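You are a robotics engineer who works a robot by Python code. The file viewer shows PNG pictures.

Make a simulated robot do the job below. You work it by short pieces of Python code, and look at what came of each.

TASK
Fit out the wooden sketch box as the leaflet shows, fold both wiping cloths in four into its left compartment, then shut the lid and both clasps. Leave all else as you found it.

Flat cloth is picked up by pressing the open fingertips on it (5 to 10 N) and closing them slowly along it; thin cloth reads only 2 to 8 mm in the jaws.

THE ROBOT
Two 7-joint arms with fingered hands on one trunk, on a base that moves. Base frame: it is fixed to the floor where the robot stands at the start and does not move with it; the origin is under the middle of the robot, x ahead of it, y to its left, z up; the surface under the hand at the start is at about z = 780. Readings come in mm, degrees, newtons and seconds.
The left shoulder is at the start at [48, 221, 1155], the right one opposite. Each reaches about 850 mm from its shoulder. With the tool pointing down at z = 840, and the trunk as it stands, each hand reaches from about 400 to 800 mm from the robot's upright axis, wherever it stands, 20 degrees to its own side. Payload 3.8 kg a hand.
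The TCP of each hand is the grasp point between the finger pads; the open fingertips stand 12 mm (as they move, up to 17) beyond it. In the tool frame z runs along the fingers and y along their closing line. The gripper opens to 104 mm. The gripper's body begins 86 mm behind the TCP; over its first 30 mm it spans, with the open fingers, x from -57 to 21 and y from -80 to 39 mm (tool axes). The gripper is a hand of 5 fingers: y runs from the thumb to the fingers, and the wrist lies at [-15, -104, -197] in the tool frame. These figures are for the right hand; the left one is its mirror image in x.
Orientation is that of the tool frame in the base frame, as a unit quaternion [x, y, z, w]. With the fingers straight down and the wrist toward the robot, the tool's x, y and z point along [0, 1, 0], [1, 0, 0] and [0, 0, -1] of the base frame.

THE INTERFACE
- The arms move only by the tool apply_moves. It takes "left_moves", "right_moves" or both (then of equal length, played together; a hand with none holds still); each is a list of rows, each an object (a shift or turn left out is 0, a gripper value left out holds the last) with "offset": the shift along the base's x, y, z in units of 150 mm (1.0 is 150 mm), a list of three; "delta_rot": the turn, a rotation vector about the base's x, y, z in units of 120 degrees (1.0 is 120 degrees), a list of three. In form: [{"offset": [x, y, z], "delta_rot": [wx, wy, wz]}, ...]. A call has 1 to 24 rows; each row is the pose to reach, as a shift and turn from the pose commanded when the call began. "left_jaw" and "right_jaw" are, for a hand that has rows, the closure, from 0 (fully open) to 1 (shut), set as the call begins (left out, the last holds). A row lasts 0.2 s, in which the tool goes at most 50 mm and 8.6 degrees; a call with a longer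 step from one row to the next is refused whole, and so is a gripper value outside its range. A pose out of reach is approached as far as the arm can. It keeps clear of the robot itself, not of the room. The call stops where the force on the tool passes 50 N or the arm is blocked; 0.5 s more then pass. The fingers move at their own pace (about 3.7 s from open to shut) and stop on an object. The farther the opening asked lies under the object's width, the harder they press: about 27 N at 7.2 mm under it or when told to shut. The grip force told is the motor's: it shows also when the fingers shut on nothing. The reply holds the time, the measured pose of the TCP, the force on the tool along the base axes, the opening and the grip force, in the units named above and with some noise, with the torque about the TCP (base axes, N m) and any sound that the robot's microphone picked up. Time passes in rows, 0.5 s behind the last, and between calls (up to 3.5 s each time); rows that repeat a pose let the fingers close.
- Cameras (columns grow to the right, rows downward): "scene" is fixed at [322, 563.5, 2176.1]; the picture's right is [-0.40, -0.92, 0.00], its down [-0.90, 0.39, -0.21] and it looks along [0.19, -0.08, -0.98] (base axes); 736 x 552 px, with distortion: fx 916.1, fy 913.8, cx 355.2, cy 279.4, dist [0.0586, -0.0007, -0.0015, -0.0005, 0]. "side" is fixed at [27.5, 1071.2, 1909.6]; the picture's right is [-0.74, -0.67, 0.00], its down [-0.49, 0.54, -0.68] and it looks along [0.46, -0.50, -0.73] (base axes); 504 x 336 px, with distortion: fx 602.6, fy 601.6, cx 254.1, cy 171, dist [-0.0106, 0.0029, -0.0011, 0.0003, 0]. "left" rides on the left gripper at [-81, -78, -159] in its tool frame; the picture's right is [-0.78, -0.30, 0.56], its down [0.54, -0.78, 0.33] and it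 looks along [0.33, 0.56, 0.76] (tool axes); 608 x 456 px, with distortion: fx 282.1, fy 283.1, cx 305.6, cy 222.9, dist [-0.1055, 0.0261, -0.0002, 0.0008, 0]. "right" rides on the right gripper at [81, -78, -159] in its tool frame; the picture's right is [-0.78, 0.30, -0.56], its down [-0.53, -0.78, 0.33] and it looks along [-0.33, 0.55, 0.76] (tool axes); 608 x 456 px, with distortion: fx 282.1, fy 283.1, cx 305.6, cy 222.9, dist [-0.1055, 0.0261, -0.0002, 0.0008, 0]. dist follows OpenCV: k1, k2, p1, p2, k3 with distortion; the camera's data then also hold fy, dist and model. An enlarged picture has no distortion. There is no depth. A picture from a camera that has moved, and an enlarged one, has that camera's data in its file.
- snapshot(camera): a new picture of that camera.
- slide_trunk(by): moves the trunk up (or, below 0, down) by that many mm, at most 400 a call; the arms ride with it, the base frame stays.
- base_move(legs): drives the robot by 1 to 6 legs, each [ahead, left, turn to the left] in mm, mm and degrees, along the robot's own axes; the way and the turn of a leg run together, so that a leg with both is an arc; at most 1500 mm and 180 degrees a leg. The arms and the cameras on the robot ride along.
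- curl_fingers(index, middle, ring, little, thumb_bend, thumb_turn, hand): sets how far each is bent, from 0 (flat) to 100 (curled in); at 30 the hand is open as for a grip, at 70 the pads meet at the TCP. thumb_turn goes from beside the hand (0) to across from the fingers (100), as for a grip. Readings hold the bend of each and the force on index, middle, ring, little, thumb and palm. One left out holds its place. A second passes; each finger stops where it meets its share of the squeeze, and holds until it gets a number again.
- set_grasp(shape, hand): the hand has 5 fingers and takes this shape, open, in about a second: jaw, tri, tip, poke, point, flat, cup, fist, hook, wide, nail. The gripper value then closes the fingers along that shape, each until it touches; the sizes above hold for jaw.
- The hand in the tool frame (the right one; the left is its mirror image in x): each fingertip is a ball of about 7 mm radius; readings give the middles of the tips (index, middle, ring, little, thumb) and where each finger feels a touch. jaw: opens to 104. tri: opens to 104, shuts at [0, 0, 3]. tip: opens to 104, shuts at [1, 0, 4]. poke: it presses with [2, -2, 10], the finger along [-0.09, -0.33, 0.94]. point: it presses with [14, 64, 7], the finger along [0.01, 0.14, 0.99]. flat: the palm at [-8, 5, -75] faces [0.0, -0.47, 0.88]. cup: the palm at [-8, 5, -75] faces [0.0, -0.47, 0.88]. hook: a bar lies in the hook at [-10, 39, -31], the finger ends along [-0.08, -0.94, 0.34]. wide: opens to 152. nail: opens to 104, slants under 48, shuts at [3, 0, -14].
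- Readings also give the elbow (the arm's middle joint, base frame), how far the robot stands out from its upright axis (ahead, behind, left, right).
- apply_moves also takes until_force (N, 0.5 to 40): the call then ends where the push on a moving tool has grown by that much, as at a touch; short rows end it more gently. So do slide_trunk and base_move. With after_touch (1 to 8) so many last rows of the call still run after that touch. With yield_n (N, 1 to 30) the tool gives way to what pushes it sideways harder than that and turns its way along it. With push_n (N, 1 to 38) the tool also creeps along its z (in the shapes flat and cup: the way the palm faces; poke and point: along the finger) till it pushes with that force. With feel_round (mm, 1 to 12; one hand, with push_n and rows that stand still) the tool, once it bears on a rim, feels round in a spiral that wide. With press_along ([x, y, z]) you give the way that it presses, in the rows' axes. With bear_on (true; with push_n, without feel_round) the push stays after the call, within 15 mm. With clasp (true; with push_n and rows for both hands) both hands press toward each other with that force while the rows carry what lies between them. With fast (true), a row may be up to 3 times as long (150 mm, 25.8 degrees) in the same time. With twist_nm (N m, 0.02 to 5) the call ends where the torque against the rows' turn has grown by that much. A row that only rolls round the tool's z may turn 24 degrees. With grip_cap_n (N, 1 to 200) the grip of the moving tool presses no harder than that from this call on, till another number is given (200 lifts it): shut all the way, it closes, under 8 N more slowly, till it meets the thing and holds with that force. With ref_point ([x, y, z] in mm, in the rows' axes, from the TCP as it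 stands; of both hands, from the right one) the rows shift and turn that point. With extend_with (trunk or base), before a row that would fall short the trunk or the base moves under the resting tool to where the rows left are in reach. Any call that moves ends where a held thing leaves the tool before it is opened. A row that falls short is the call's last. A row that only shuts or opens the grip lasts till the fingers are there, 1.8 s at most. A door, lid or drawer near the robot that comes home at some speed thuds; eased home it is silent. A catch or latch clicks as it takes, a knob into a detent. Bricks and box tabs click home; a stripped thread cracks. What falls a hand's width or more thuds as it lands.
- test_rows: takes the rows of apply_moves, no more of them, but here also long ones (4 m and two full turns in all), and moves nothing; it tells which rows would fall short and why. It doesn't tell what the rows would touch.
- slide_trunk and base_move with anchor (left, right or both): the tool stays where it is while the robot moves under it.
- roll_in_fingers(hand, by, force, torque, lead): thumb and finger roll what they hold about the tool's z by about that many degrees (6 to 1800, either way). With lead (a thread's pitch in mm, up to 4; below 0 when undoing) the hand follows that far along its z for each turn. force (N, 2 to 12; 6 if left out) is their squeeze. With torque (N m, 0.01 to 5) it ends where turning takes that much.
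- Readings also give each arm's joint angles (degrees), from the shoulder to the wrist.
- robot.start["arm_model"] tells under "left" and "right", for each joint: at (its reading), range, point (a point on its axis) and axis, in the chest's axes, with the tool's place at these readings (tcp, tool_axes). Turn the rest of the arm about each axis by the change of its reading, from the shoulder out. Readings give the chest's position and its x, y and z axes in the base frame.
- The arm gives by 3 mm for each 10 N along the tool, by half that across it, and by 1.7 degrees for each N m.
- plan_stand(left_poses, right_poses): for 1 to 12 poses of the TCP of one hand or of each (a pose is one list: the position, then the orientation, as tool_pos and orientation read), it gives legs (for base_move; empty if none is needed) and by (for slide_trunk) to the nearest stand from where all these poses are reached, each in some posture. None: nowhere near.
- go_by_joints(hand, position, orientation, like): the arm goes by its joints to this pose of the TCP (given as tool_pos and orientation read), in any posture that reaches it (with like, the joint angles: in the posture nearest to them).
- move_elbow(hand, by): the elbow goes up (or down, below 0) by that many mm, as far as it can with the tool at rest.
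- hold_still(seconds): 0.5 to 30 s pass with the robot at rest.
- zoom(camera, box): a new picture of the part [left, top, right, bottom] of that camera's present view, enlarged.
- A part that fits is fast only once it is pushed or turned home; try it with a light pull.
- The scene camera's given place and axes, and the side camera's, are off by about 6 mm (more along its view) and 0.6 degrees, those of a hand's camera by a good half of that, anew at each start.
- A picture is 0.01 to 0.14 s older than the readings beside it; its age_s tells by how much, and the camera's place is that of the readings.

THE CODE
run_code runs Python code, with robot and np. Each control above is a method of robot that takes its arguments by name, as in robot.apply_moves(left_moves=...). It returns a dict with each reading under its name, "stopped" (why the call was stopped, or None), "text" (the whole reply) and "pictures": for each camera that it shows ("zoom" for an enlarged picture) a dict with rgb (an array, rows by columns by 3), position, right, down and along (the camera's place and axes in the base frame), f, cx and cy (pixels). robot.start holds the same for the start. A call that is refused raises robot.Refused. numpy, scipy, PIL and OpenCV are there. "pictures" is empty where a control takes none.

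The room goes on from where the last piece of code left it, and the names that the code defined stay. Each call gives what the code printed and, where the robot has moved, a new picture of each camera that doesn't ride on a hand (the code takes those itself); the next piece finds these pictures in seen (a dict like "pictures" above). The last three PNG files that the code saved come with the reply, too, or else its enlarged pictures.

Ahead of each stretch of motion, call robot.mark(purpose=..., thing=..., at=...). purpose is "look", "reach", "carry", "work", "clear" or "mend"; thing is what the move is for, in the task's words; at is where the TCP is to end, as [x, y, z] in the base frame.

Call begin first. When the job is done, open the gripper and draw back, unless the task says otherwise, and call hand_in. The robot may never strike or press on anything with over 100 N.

Request:
begin()

```text
The code runs in /workdir/runs/start0.
clock: 0.0
left_tool_pos: [355.9, 481.1, 961.2]
left_orientation: [0.708, 0.706, 0.004, -0.002]
left_wrist_force: [0.0, 0.0, 0.0]
left_ft_torque: [0.0, 0.0, 0.0]
left_width: 103.7
left_gripper_force: 0.0
left_shape: jaw
left_bend: [30.0, 30.0, 30.0, 30.0, 30.0, 97.0]
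left_finger forces: [0.0, 0.1, 0.0, 0.0, 0.0, 0.0]
left_fingertips: [[-6.0, 57.7, 3.8], [11.2, 59.0, 4.3], [27.9, 59.8, -0.6], [43.0, 56.7, -19.1], [0.1, -59.1, 1.6]]
left_joint angles: [-13.3, 42.3, 53.3, 124.9, 63.1, -92.5, -6.3]
left_elbow: [-6.9, 435.1, 961.9]
right_tool_pos: [620.4, 15.8, 992.4]
right_orientation: [0.706, 0.708, 0.002, 0.0]
right_wrist_force: [0.0, 0.0, 0.0]
right_ft_torque: [0.0, 0.0, 0.0]
right_width: 103.7
right_gripper_force: 0.1
right_shape: jaw
right_bend: [30.0, 30.0, 30.0, 30.0, 30.0, 97.0]
right_finger forces: [0.1, 0.0, 0.0, 0.0, 0.0, 0.1]
right_fingertips: [[6.7, 58.3, 3.2], [-11.5, 58.9, 4.9], [-28.0, 58.8, 0.7], [-43.0, 57.2, -18.8], [-0.1, -58.9, 2.1]]
right_joint angles: [87.9, 14.2, -71.0, 78.5, -134.9, 84.7, -121.5]
right_elbow: [335.1, -266.1, 1116.0]
trunk travel left (down, up): [-233.0, 224.0]
robot x, y, heading: [3.3, -0.3, 0.1]
stands out: [700.0, 320.0, 540.0, 340.0]
chest position: [8.5, -0.0, 1160.2]
chest axes: [[0.9912, 0.0, -0.132], [0.0, 1.0, -0.0001], [0.132, 0.0001, 0.9912]]
at 0 s; pictures: scene, side
```

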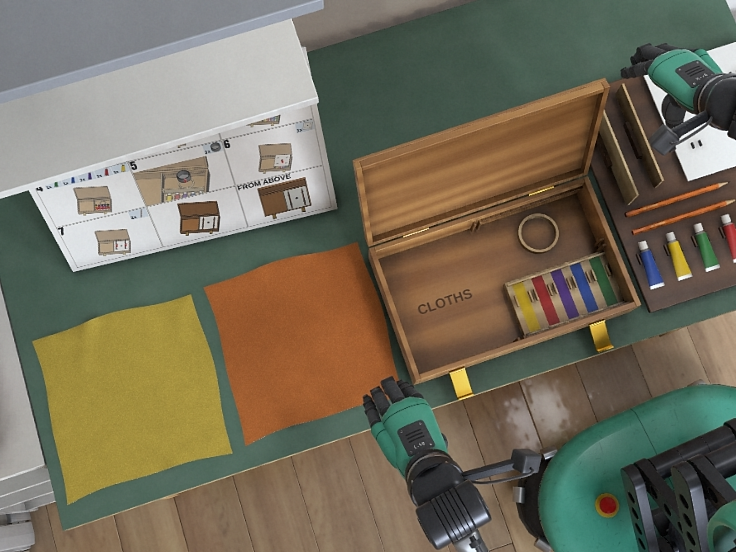

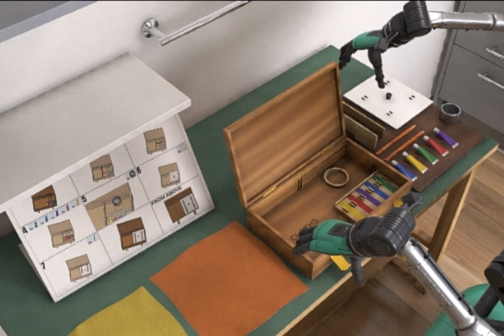

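```python
from PIL import Image
import cv2, os
def save(name, pic, scale=1):
    im = Image.fromarray(pic['rgb'] if isinstance(pic, dict) else pic)
    if scale!=1: im = im.resize((int(im.width*scale), int(im.height*scale)), Image.LANCZOS)
    im.save(name)
r=robot.zoom(camera='side', box=[0,105,224,305]); save('z1.png', r['pictures']['zoom'])
r=robot.zoom(camera='scene', box=[25,100,345,280]); save('z2.png', r['pictures']['zoom'])
r=robot.zoom(camera='side', box=[320,60,490,200]); save('z3.png', r['pictures']['zoom'])
print({k:(v if k!='rgb' else v.shape) for k,v in r['pictures']['zoom'].items()})
print(robot.start.keys())
print(robot.start['arm_model'])
```

```text
{'position': array([  27.5, 1071.2, 1909.6]), 'right': array([-0.739 , -0.6737,  0.    ]), 'down': array([-0.4936,  0.5413, -0.6807]), 'along': array([ 0.4586, -0.503 , -0.7326]), 'f': 1424.0, 'cx': -105.1, 'cy': 262.6, 'age_s': 0.105, 'rgb': (332, 504, 3)}
dict_keys(['stopped', 'text', 'clock', 'left_tool_pos', 'left_orientation', 'left_wrist_force', 'left_ft_torque', 'left_width', 'left_gripper_force', 'left_shape', 'left_bend', 'left_finger forces', 'left_fingertips', 'left_joint angles', 'left_elbow', 'right_tool_pos', 'right_orientation', 'right_wrist_force', 'right_ft_torque', 'right_width', 'right_gripper_force', 'right_shape', 'right_bend', 'right_finger forces', 'right_fingertips', 'right_joint angles', 'right_elbow', 'trunk travel left (down, up)', 'robot x, y, heading', 'stands out', 'chest position', 'chest axes', 'pictures', 'arm_model'])
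{'left': {'at': [-13.25, 42.28, 53.33, 124.92, 63.13, -92.48, -6.33], 'range': [[-66.0, 170.0], [-23.0, 147.0], [-147.0, 147.0], [2.0, 144.0], [-164.0, 164.0], [-115.0, 115.0], [-172.0, 172.0]], 'point': [[39.7, 151.9, 0.2], [39.7, 221.0, 0.3], [24.9, 279.9, -62.8], [11.1, 435.0, -198.5], [89.7, 472.0, -132.7], [240.3, 494.6, 30.3], [279.0, 494.9, -8.7]], 'axis': [[0.0, -1.0, -0.0001], [0.9734, 0.0, -0.2291], [0.1695, -0.6729, 0.7201], [0.6888, -0.4417, -0.5749], [-0.675, -0.1013, -0.7309], [0.0753, -0.9948, 0.0684], [-0.7041, -0.0045, 0.71]], 'slides': [False, False, False, False, False, False, False], 'tcp': [370.4, 480.9, -151.2], 'tool_axes': [[0.003, 1.0, 0.0093], [0.9908, -0.0042, 0.135], [0.135, 0.0088, -0.9908]]}, 'right': {'at': [87.87, 14.24, -70.97, 78.47, -134.85, 84.71, -121.5], 'range': [[-66.0, 170.0], [-23.0, 147.0], [-147.0, 147.0], [2.0, 144.0], [-164.0, 164.0], [-115.0, 115.0], [-172.0, 172.0]], 'point': [[39.7, -152.2, 0.2], [39.7, -221.2, 0.2], [124.6, -242.8, -2.9], [329.8, -266.0, -0.9], [401.9, -189.4, 28.1], [498.5, -0.2, 95.9], [537.2, 0.0, 56.8]], 'axis': [[0.0, -1.0, -0.0001], [-0.0369, 0.0001, -0.9993], [0.9686, -0.246, -0.0358], [-0.0453, -0.3162, 0.9476], [0.4331, 0.8486, 0.3038], [-0.6063, 0.5237, -0.5985], [0.7041, 0.0036, -0.7101]], 'slides': [False, False, False, False, False, False, False], 'tcp': [628.6, 15.6, -85.4], 'tool_axes': [[-0.0015, 1.0, 0.0036], [0.9909, 0.001, 0.1349], [0.1349, 0.0037, -0.9908]]}}
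at 0 s; pictures: z1.png, z2.png, z3.png
```

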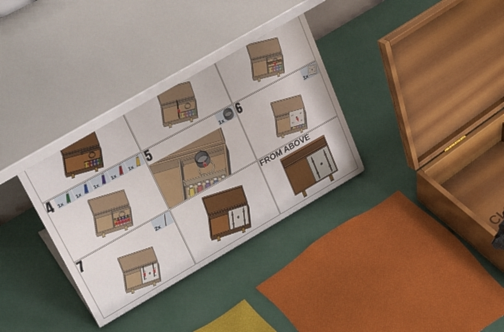

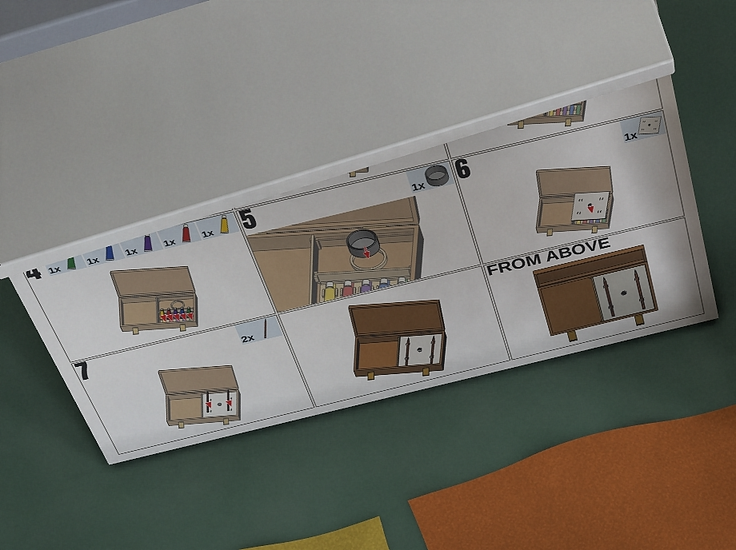

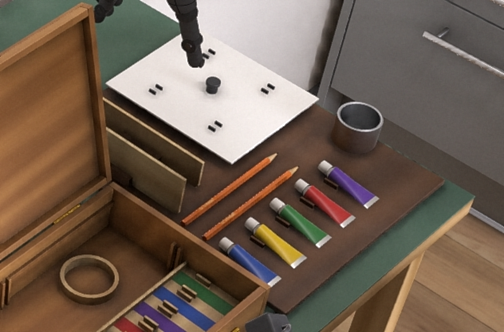

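```python
def Z(cam, box, name, scale=1):
    r=robot.zoom(camera=cam, box=box); p=r['pictures']['zoom']; save(name,p,scale); return p
a=Z('side',[10,160,94,216],'z1.png',2)
a=Z('side',[60,130,144,186],'z2.png',2)
a=Z('side',[110,110,194,166],'z3.png',2)
```

```text
at 0 s; pictures: z1.png, z2.png, z3.png
```

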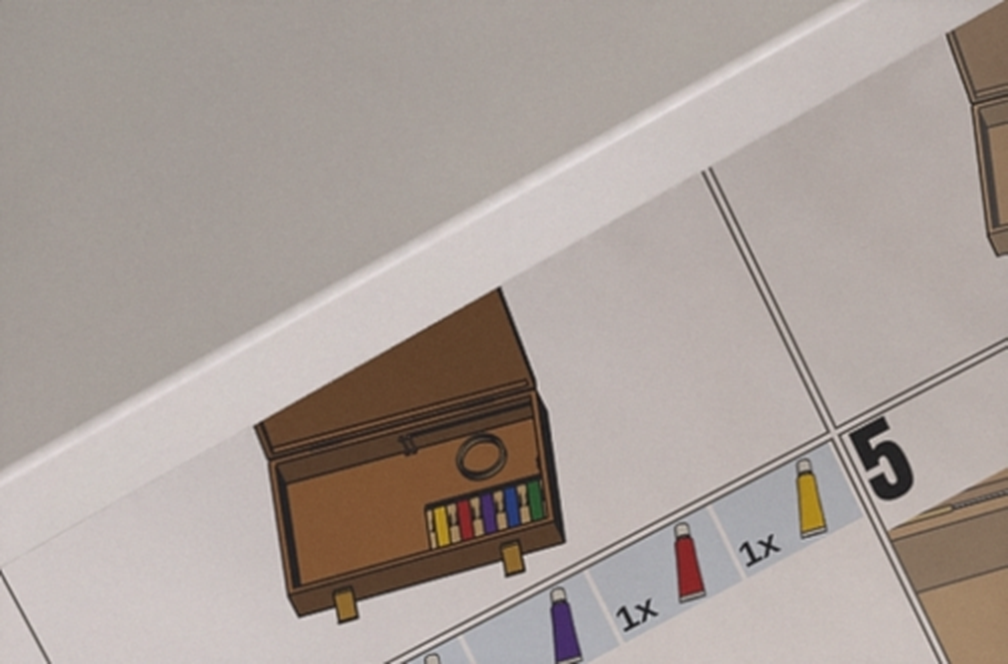

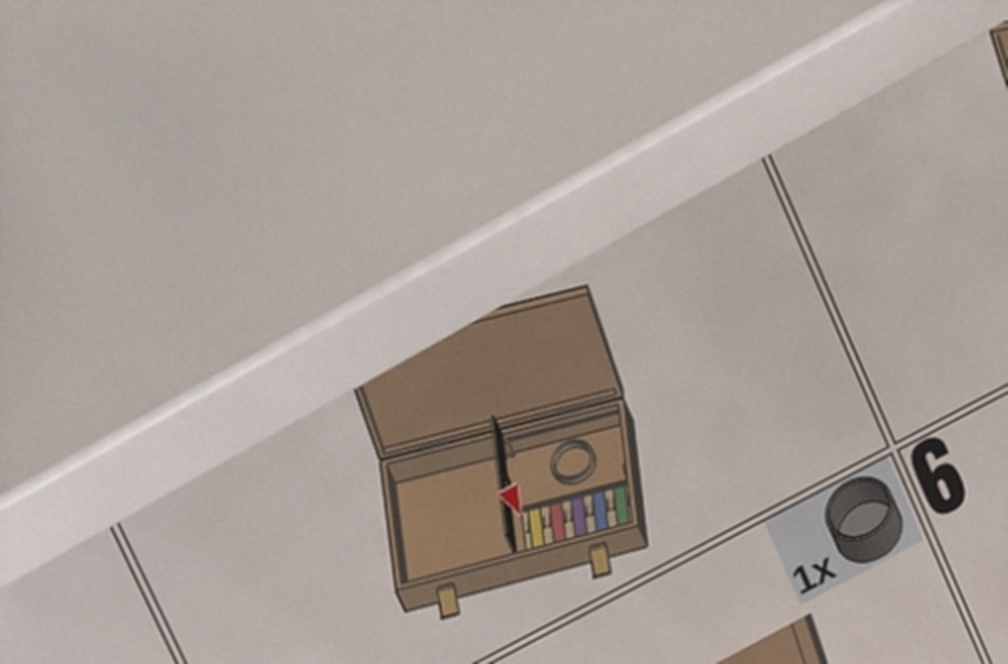

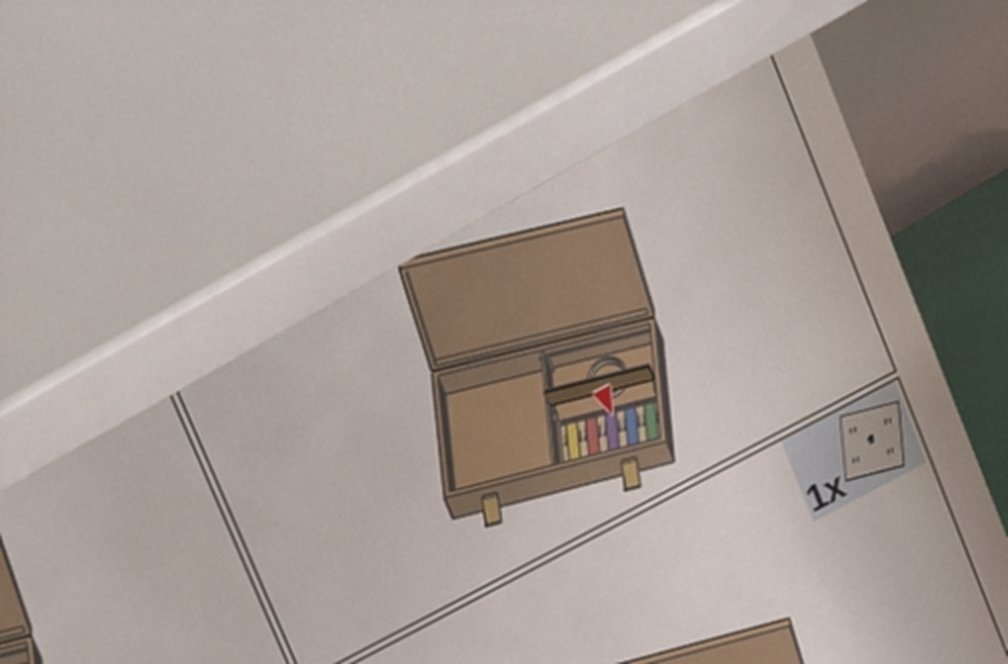

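```python
a=Z('scene',[30,150,152,242],'z1.png',1.5)
a=Z('scene',[120,130,242,222],'z2.png',1.5)
a=Z('scene',[215,105,337,197],'z3.png',1.5)
```

```text
at 0 s; pictures: z1.png, z2.png, z3.png
```

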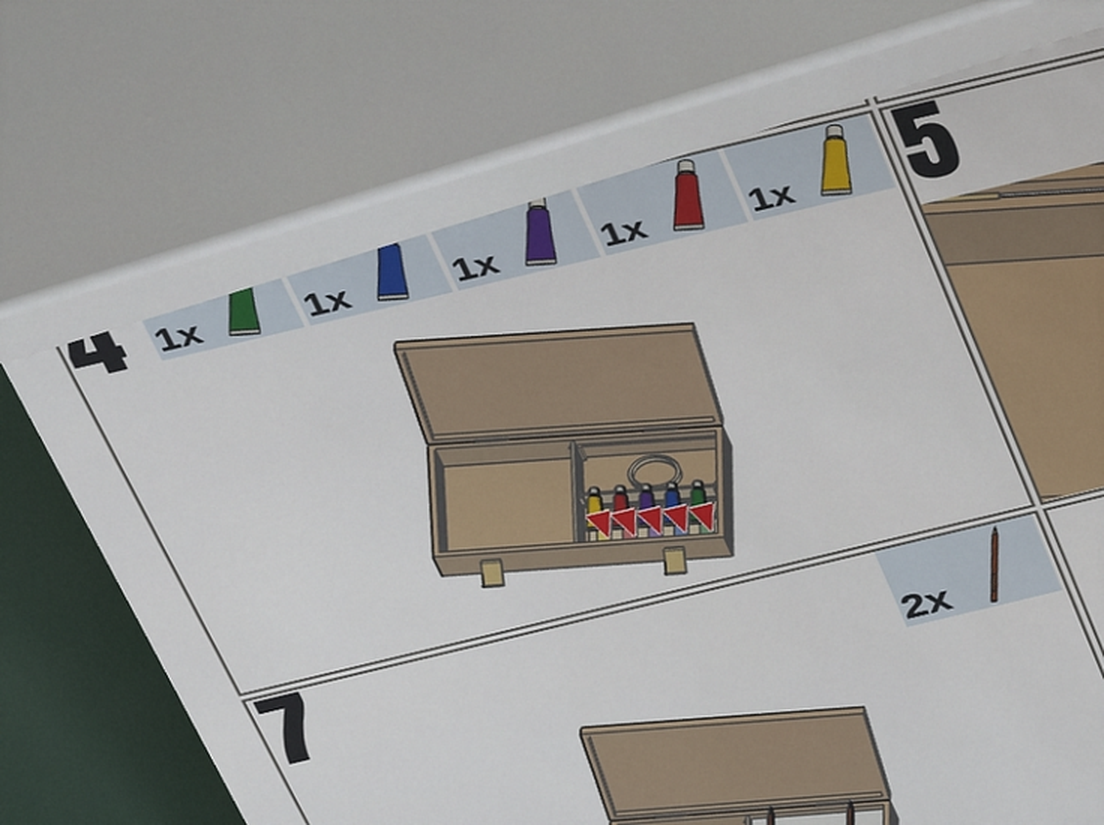

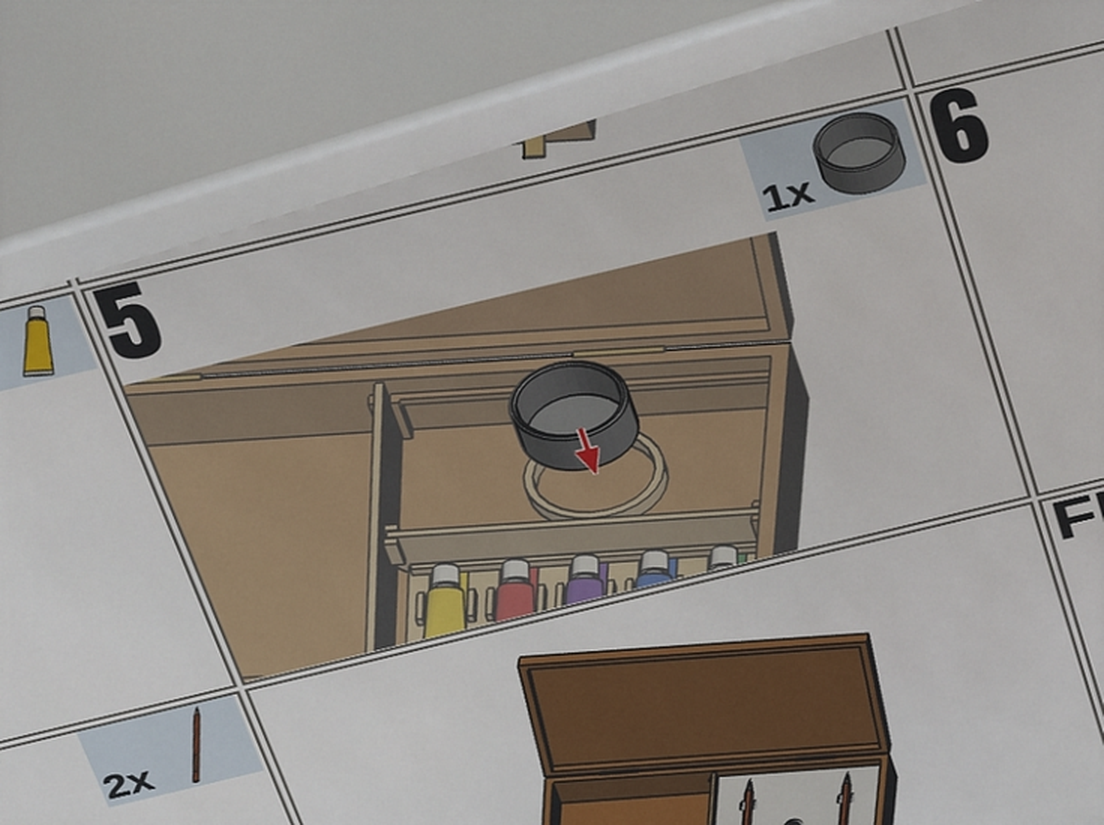

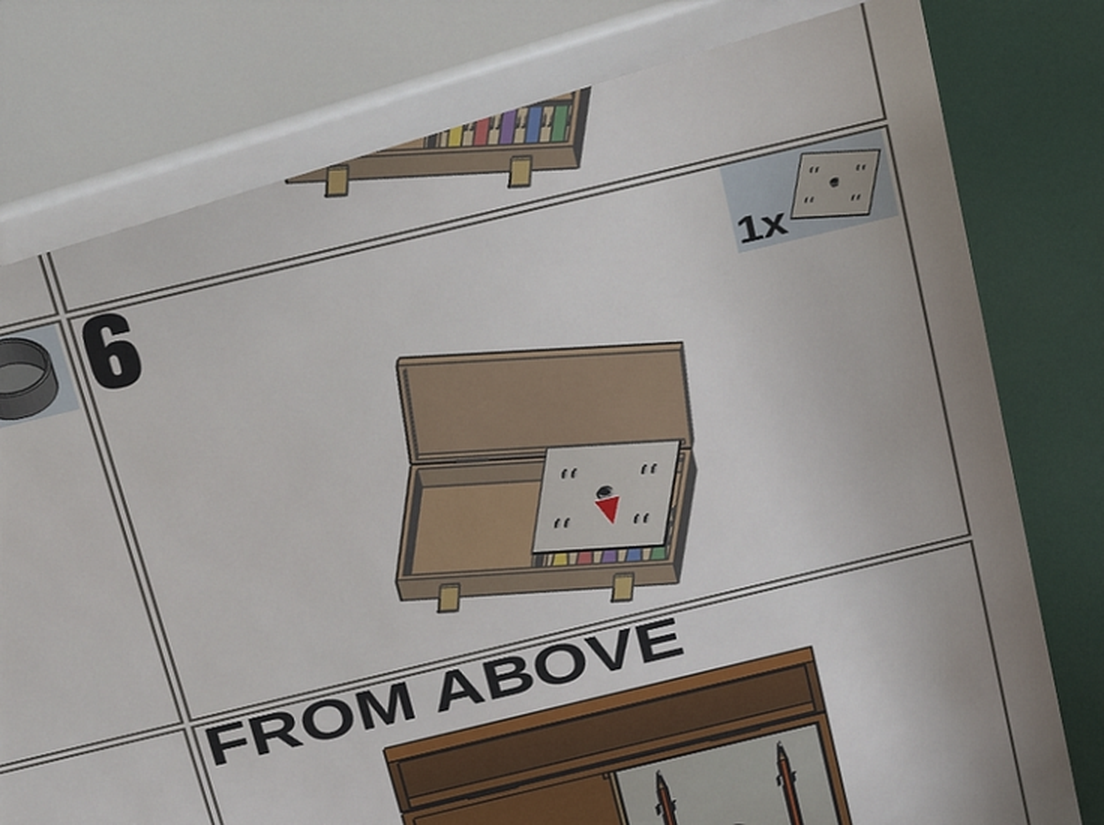

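```python
a=Z('scene',[215,160,337,252],'z1.png',1.5)
p=robot.snapshot(camera='left')['pictures']['left']; save('l.png',p,1.5)
p=robot.snapshot(camera='right')['pictures']['right']; save('r.png',p,1.5)
```

```text
at 0 s; pictures: z1.png, l.png, r.png
```

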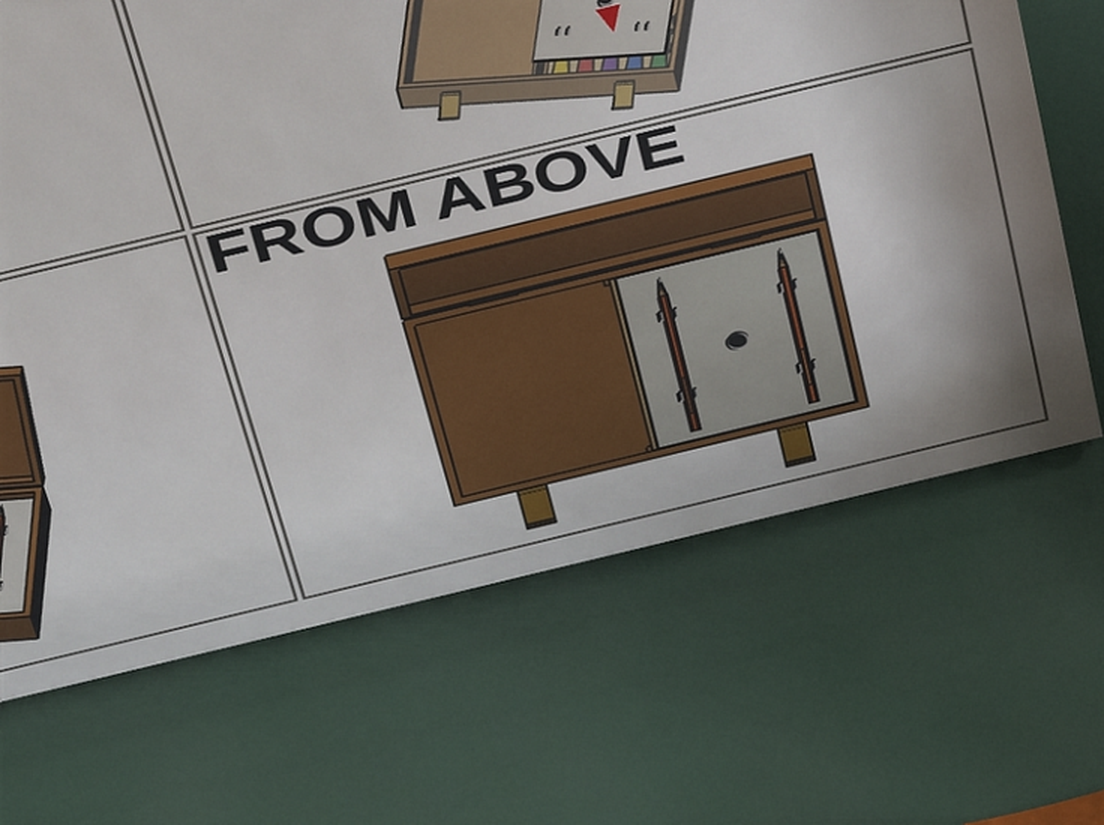

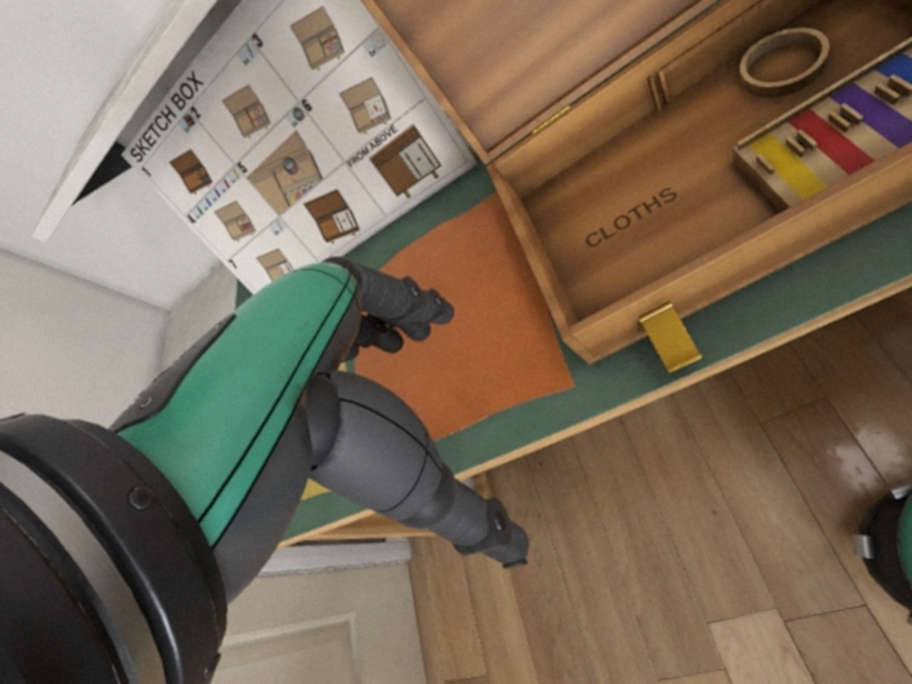

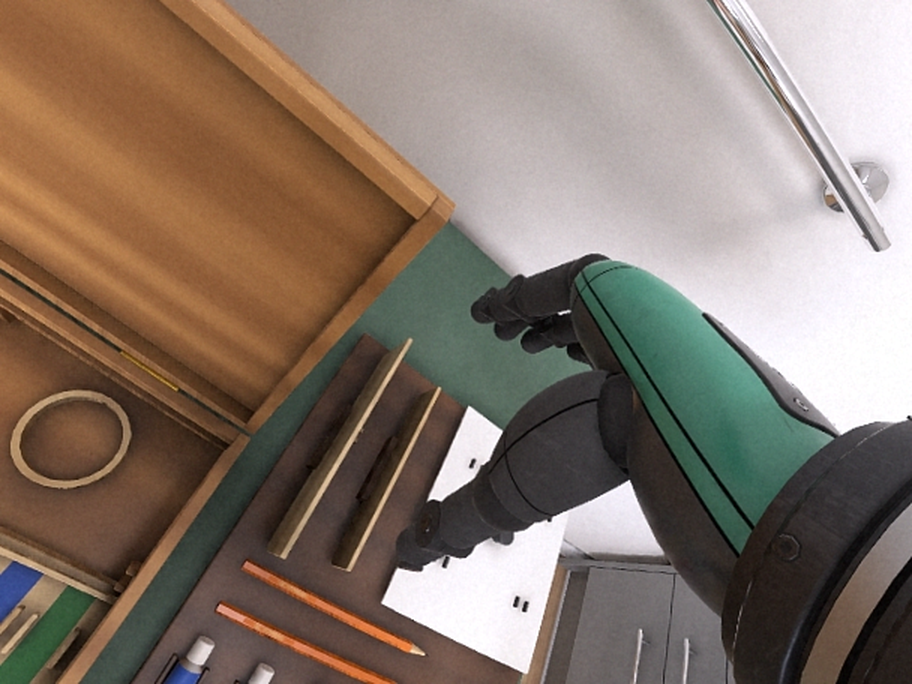

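```python
a=Z('left',[75,0,275,150],'z1.png',2)
a=Z('left',[85,45,185,120],'z2.png',2)
a=Z('left',[150,0,250,75],'z3.png',2)
```

```text
at 0 s; pictures: z1.png, z2.png, z3.png
```

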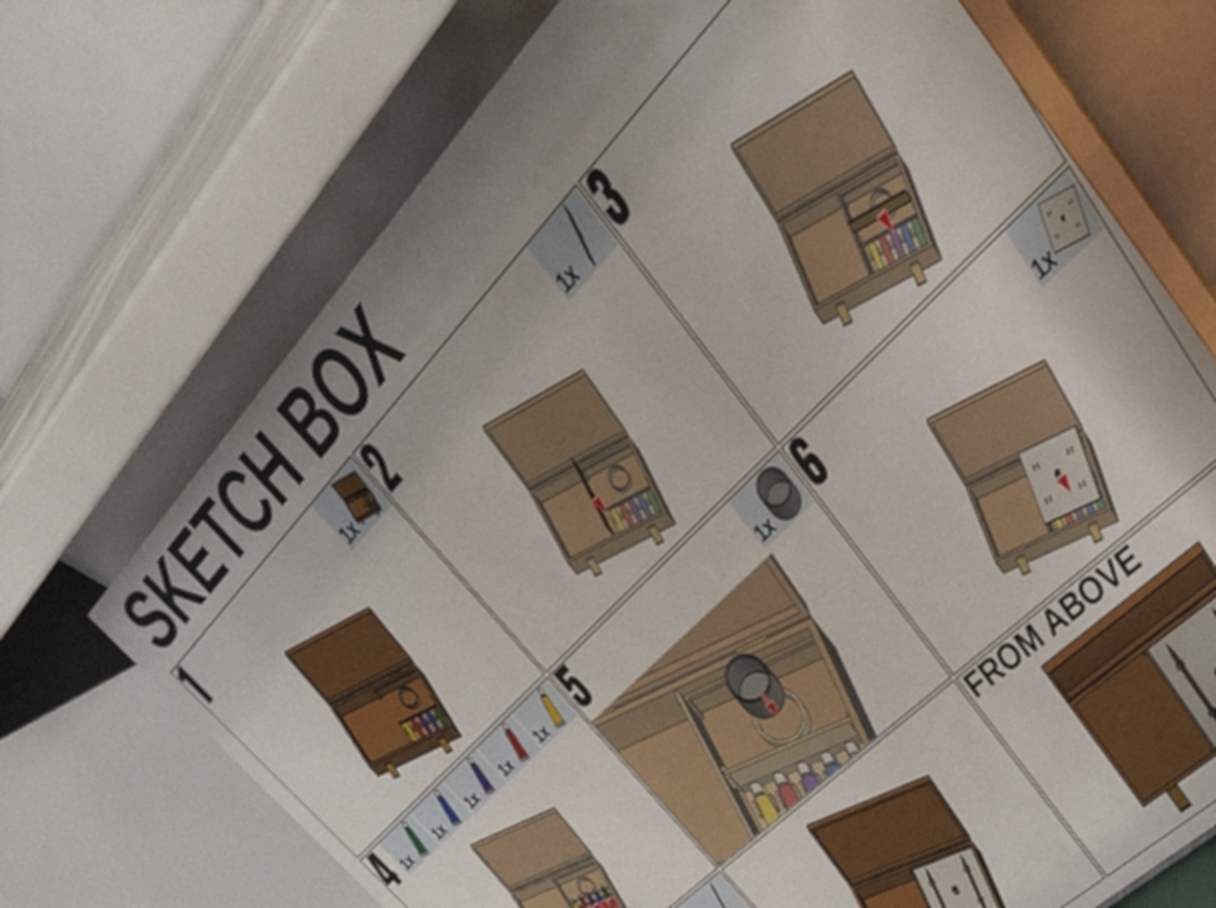

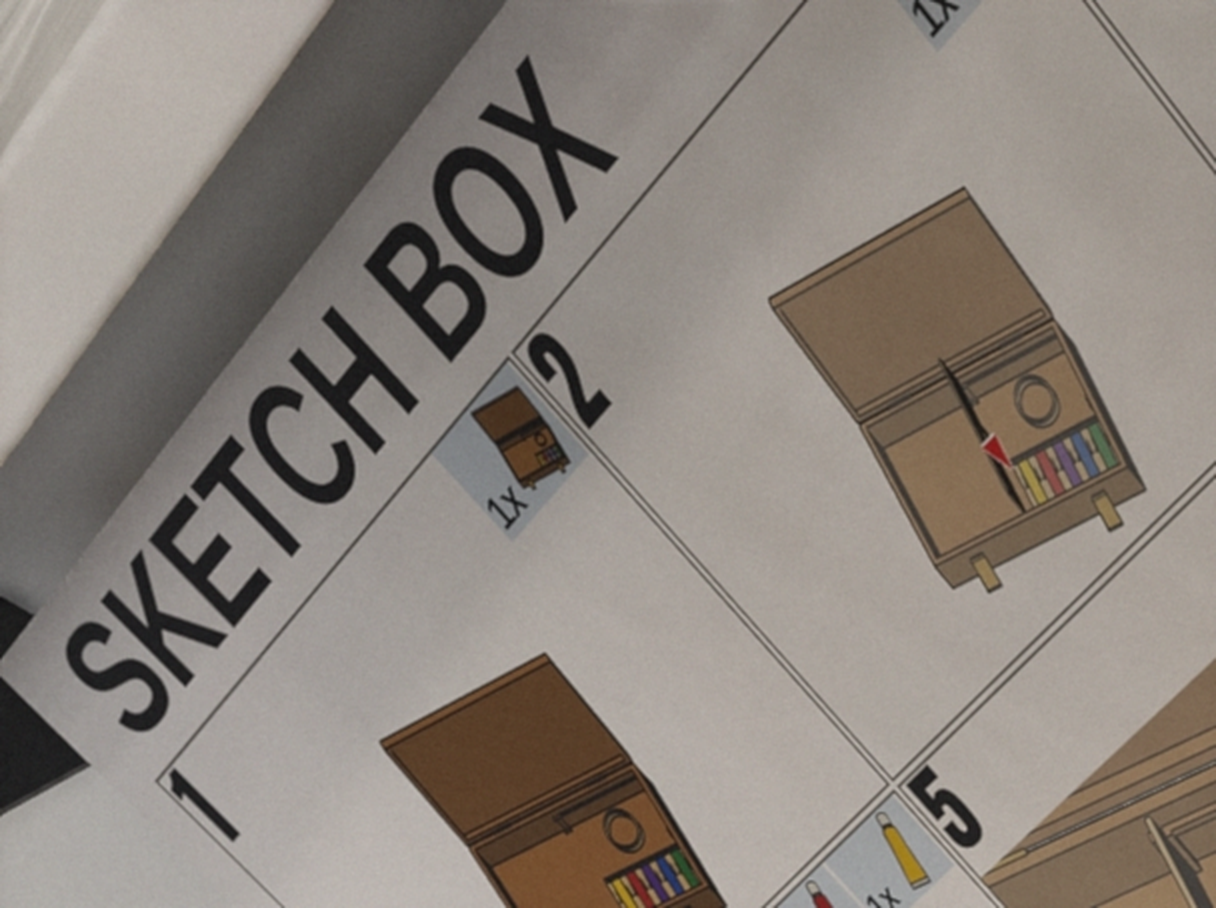

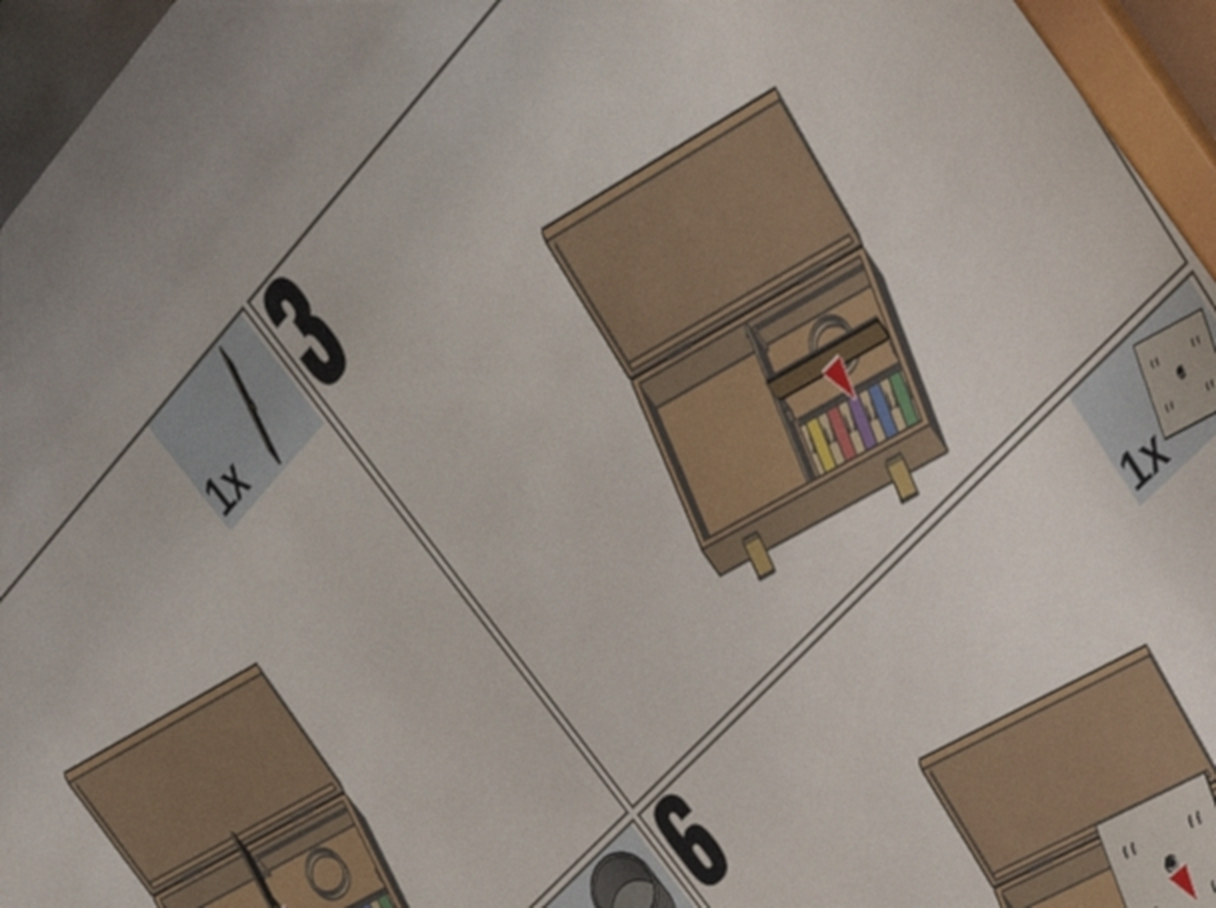

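```python
zs={}
zs['box']=Z('scene',[345,130,665,410],'z1.png',1.7)
zs['tray']=Z('scene',[576,40,736,200],'z2.png',1.7)
zs['tray2']=Z('scene',[576,160,736,320],'z3.png',1.7)
for k in zs: print(k,zs[k]['rgb'].shape, zs[k]['f'],zs[k]['cx'],zs[k]['cy'],zs[k]['right'],zs[k]['down'],zs[k]['along'])
print({k:v for k,v in robot.start['pictures']['scene'].items() if k!='rgb'})
```

```text
box (550, 736, 3) 1799.2 75.6 293.3 [-0.3976 -0.9176  0.    ] [-0.8975  0.3889 -0.2081] [ 0.191  -0.0827 -0.9781]
tray (550, 736, 3) 3163.3 -575.2 821.7 [-0.3976 -0.9176  0.    ] [-0.8975  0.3889 -0.2081] [ 0.191  -0.0827 -0.9781]
tray2 (550, 736, 3) 3156.8 -572.6 410.1 [-0.3976 -0.9176  0.    ] [-0.8975  0.3889 -0.2081] [ 0.191  -0.0827 -0.9781]
{'position': array([ 322. ,  563.5, 2176.1]), 'right': array([-0.3976, -0.9176,  0.    ]), 'down': array([-0.8975,  0.3889, -0.2081]), 'along': array([ 0.191 , -0.0827, -0.9781]), 'f': 916.1, 'cx': 355.2, 'cy': 279.4, 'fy': 913.8, 'dist': array([ 0.0586, -0.0007, -0.0015, -0.0005,  0.    ]), 'model': 'radial', 'age_s': 0.084}
at 0 s; pictures: z1.png, z2.png, z3.png
```

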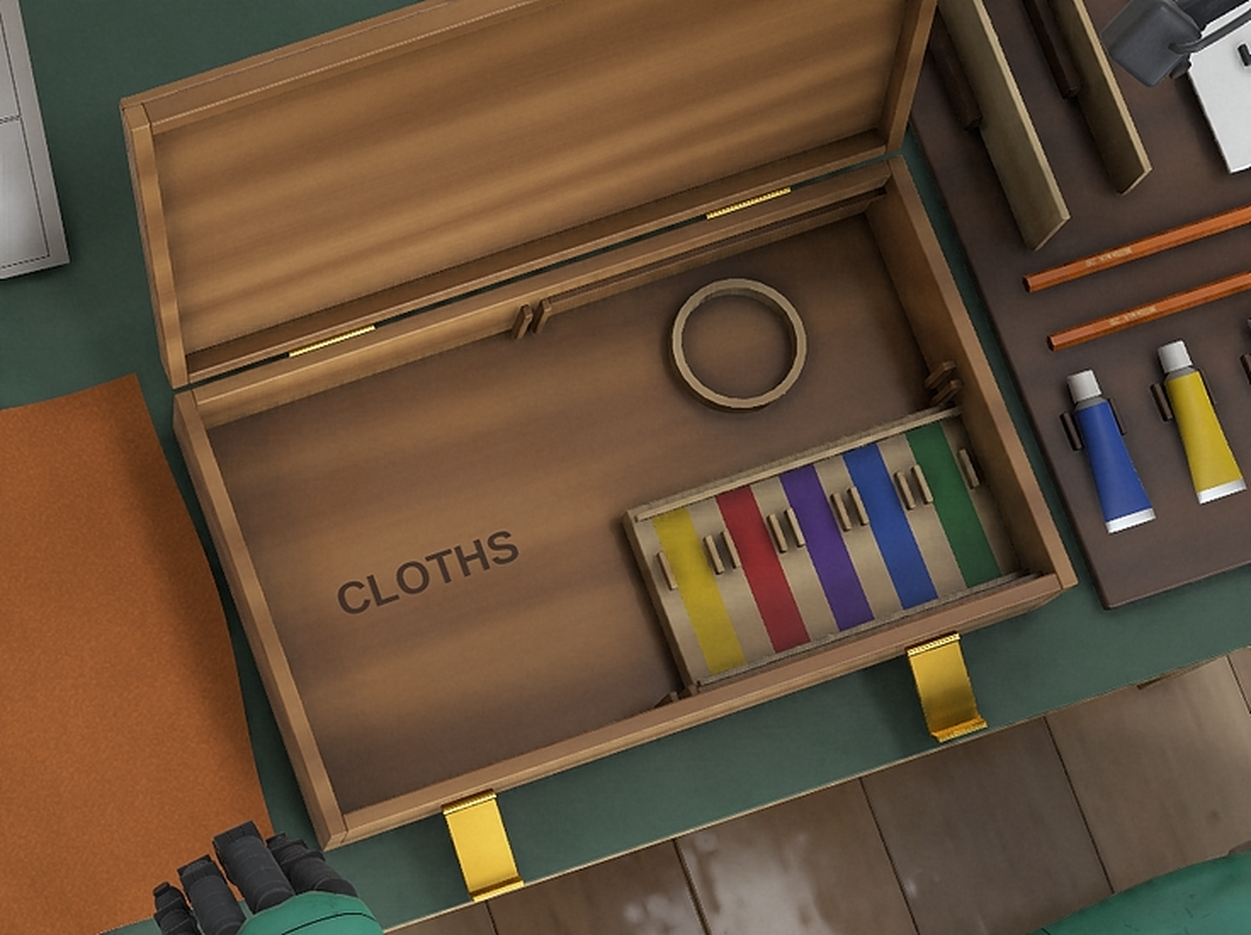

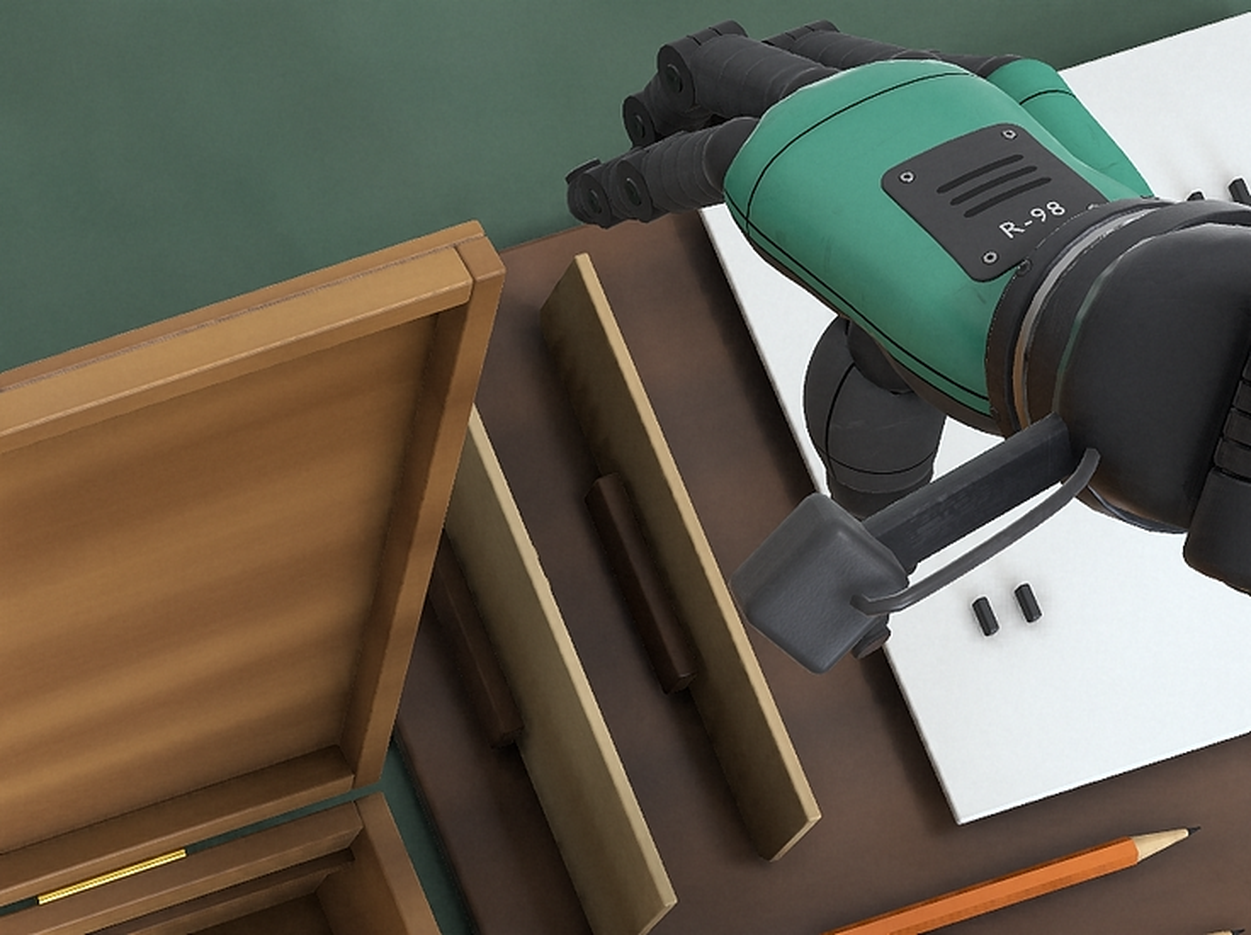

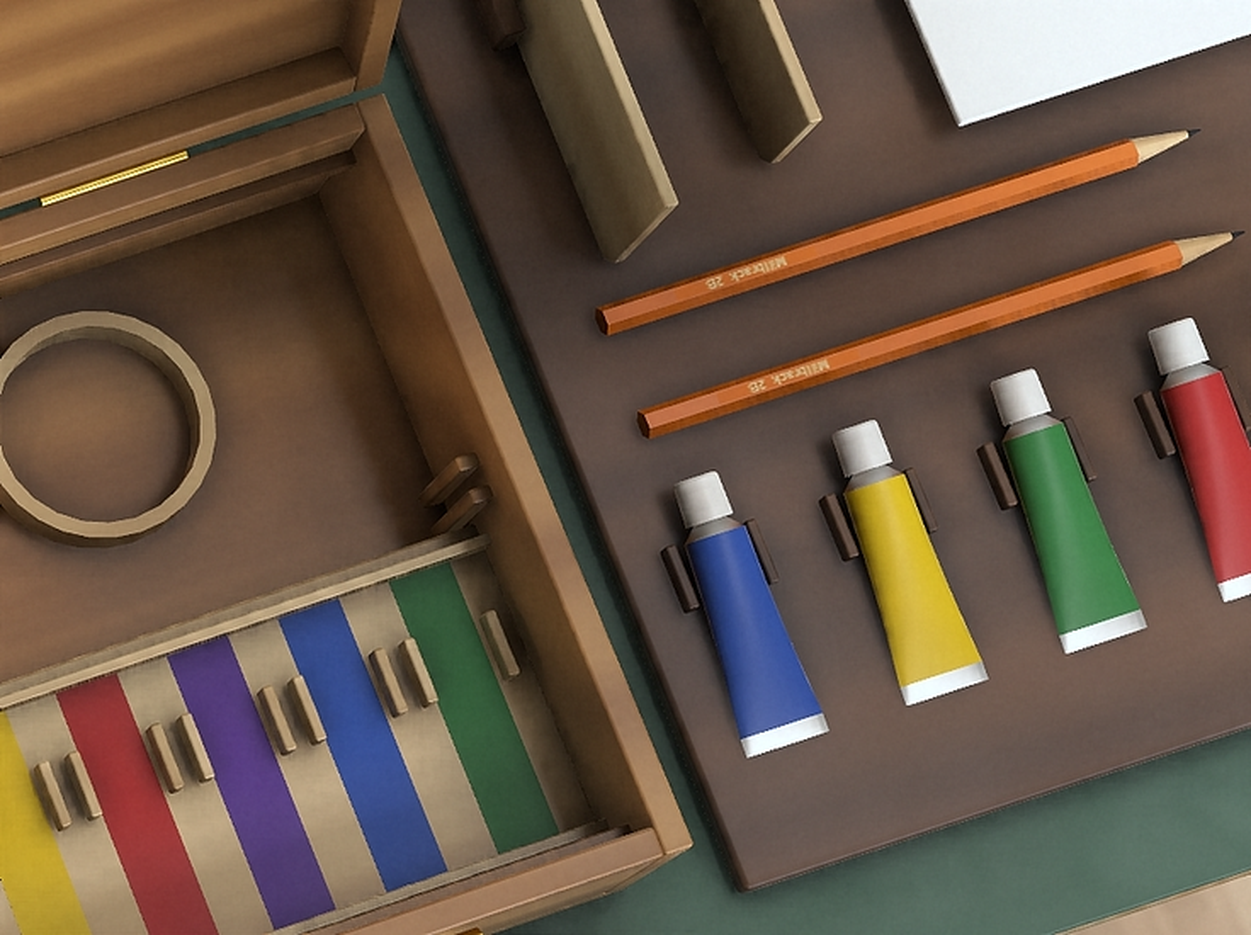

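```python
from scipy.spatial.transform import Rotation as Rot
from scipy.optimize import least_squares
np.set_printoptions(precision=1, suppress=True, linewidth=150)
def camR(p): return np.array([p['right'],p['down'],p['along']],float)
def ray(p,u,v):
    fx=p['f']; fy=p.get('fy',fx) or fx
    if p.get('dist') is not None:
        K=np.array([[fx,0,p['cx']],[0,fy,p['cy']],[0,0,1.]])
        x,y=cv2.undistortPointsIter(np.array([[[u,v]]],float),K,np.array(p['dist'],float),None,None,(3,50,1e-9))[0,0]
    else: x=(u-p['cx'])/fx; y=(v-p['cy'])/fy
    d=camR(p).T@np.array([x,y,1.]); return np.array(p['position'],float), d/np.linalg.norm(d)
def proj(p,P):
    P=np.atleast_2d(np.array(P,float)); q=(P-np.array(p['position']))@camR(p).T
    x=q[:,0]/q[:,2]; y=q[:,1]/q[:,2]
    fx=p['f']; fy=p.get('fy',fx) or fx
    if p.get('dist') is not None:
        k1,k2,p1,p2,k3=p['dist']; r2=x*x+y*y; k=1+k1*r2+k2*r2**2+k3*r2**3
        x,y=x*k+2*p1*x*y+p2*(r2+2*x*x), y*k+p1*(r2+2*y*y)+2*p2*x*y
    return np.squeeze(np.stack([fx*x+p['cx'],fy*y+p['cy']],1))
def onz(p,u,v,z):
    o,d=ray(p,u,v); return o+d*(z-o[2])/d[2]
def tri(*obs):
    A=np.zeros((3,3));b=np.zeros(3);rs=[]
    for p,u,v in obs:
        o,d=ray(p,u,v);M=np.eye(3)-np.outer(d,d);A+=M;b+=M@o;rs.append((o,M))
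    P=np.linalg.solve(A,b); return P,[round(float(np.linalg.norm(M@(P-o))),1) for o,M in rs]
def scaled(p,s):
    q=dict(p); im=Image.fromarray(p['rgb']); W,H=im.size
    q['rgb']=np.array(im.resize((int(round(W*s)),int(round(H*s))),Image.LANCZOS))
    sx=q['rgb'].shape[1]/W; sy=q['rgb'].shape[0]/H
    q['f']=p['f']*sx; q['fy']=(p.get('fy') or p['f'])*sy; q['cx']=(p['cx']+.5)*sx-.5; q['cy']=(p['cy']+.5)*sy-.5
    return q
PIC={}
def ZZ(cam,box,key,W=1100):
    p=robot.zoom(camera=cam,box=[int(b) for b in box])['pictures']['zoom']
    q=scaled(p,W/p['rgb'].shape[1]); q['cam']=cam; PIC[key]=q; save(key+'.png',q); return q
def SN(cam,key,s=1.8):
    p=robot.snapshot(camera=cam)['pictures'][cam]
    q=scaled(p,s); q['cam']=cam; PIC[key]=q; save(key+'.png',q); return q
ZZ('side',[215,130,425,290],'sd_box')
ZZ('right',[0,150,320,456],'r0_a')
ZZ('left',[300,0,608,260],'l0_a')
for k in PIC: print(k,PIC[k]['rgb'].shape)
```

```text
sd_box (725, 1100, 3)
r0_a (821, 1100, 3)
l0_a (821, 1100, 3)
at 0 s; pictures: sd_box.png, r0_a.png, l0_a.png
```

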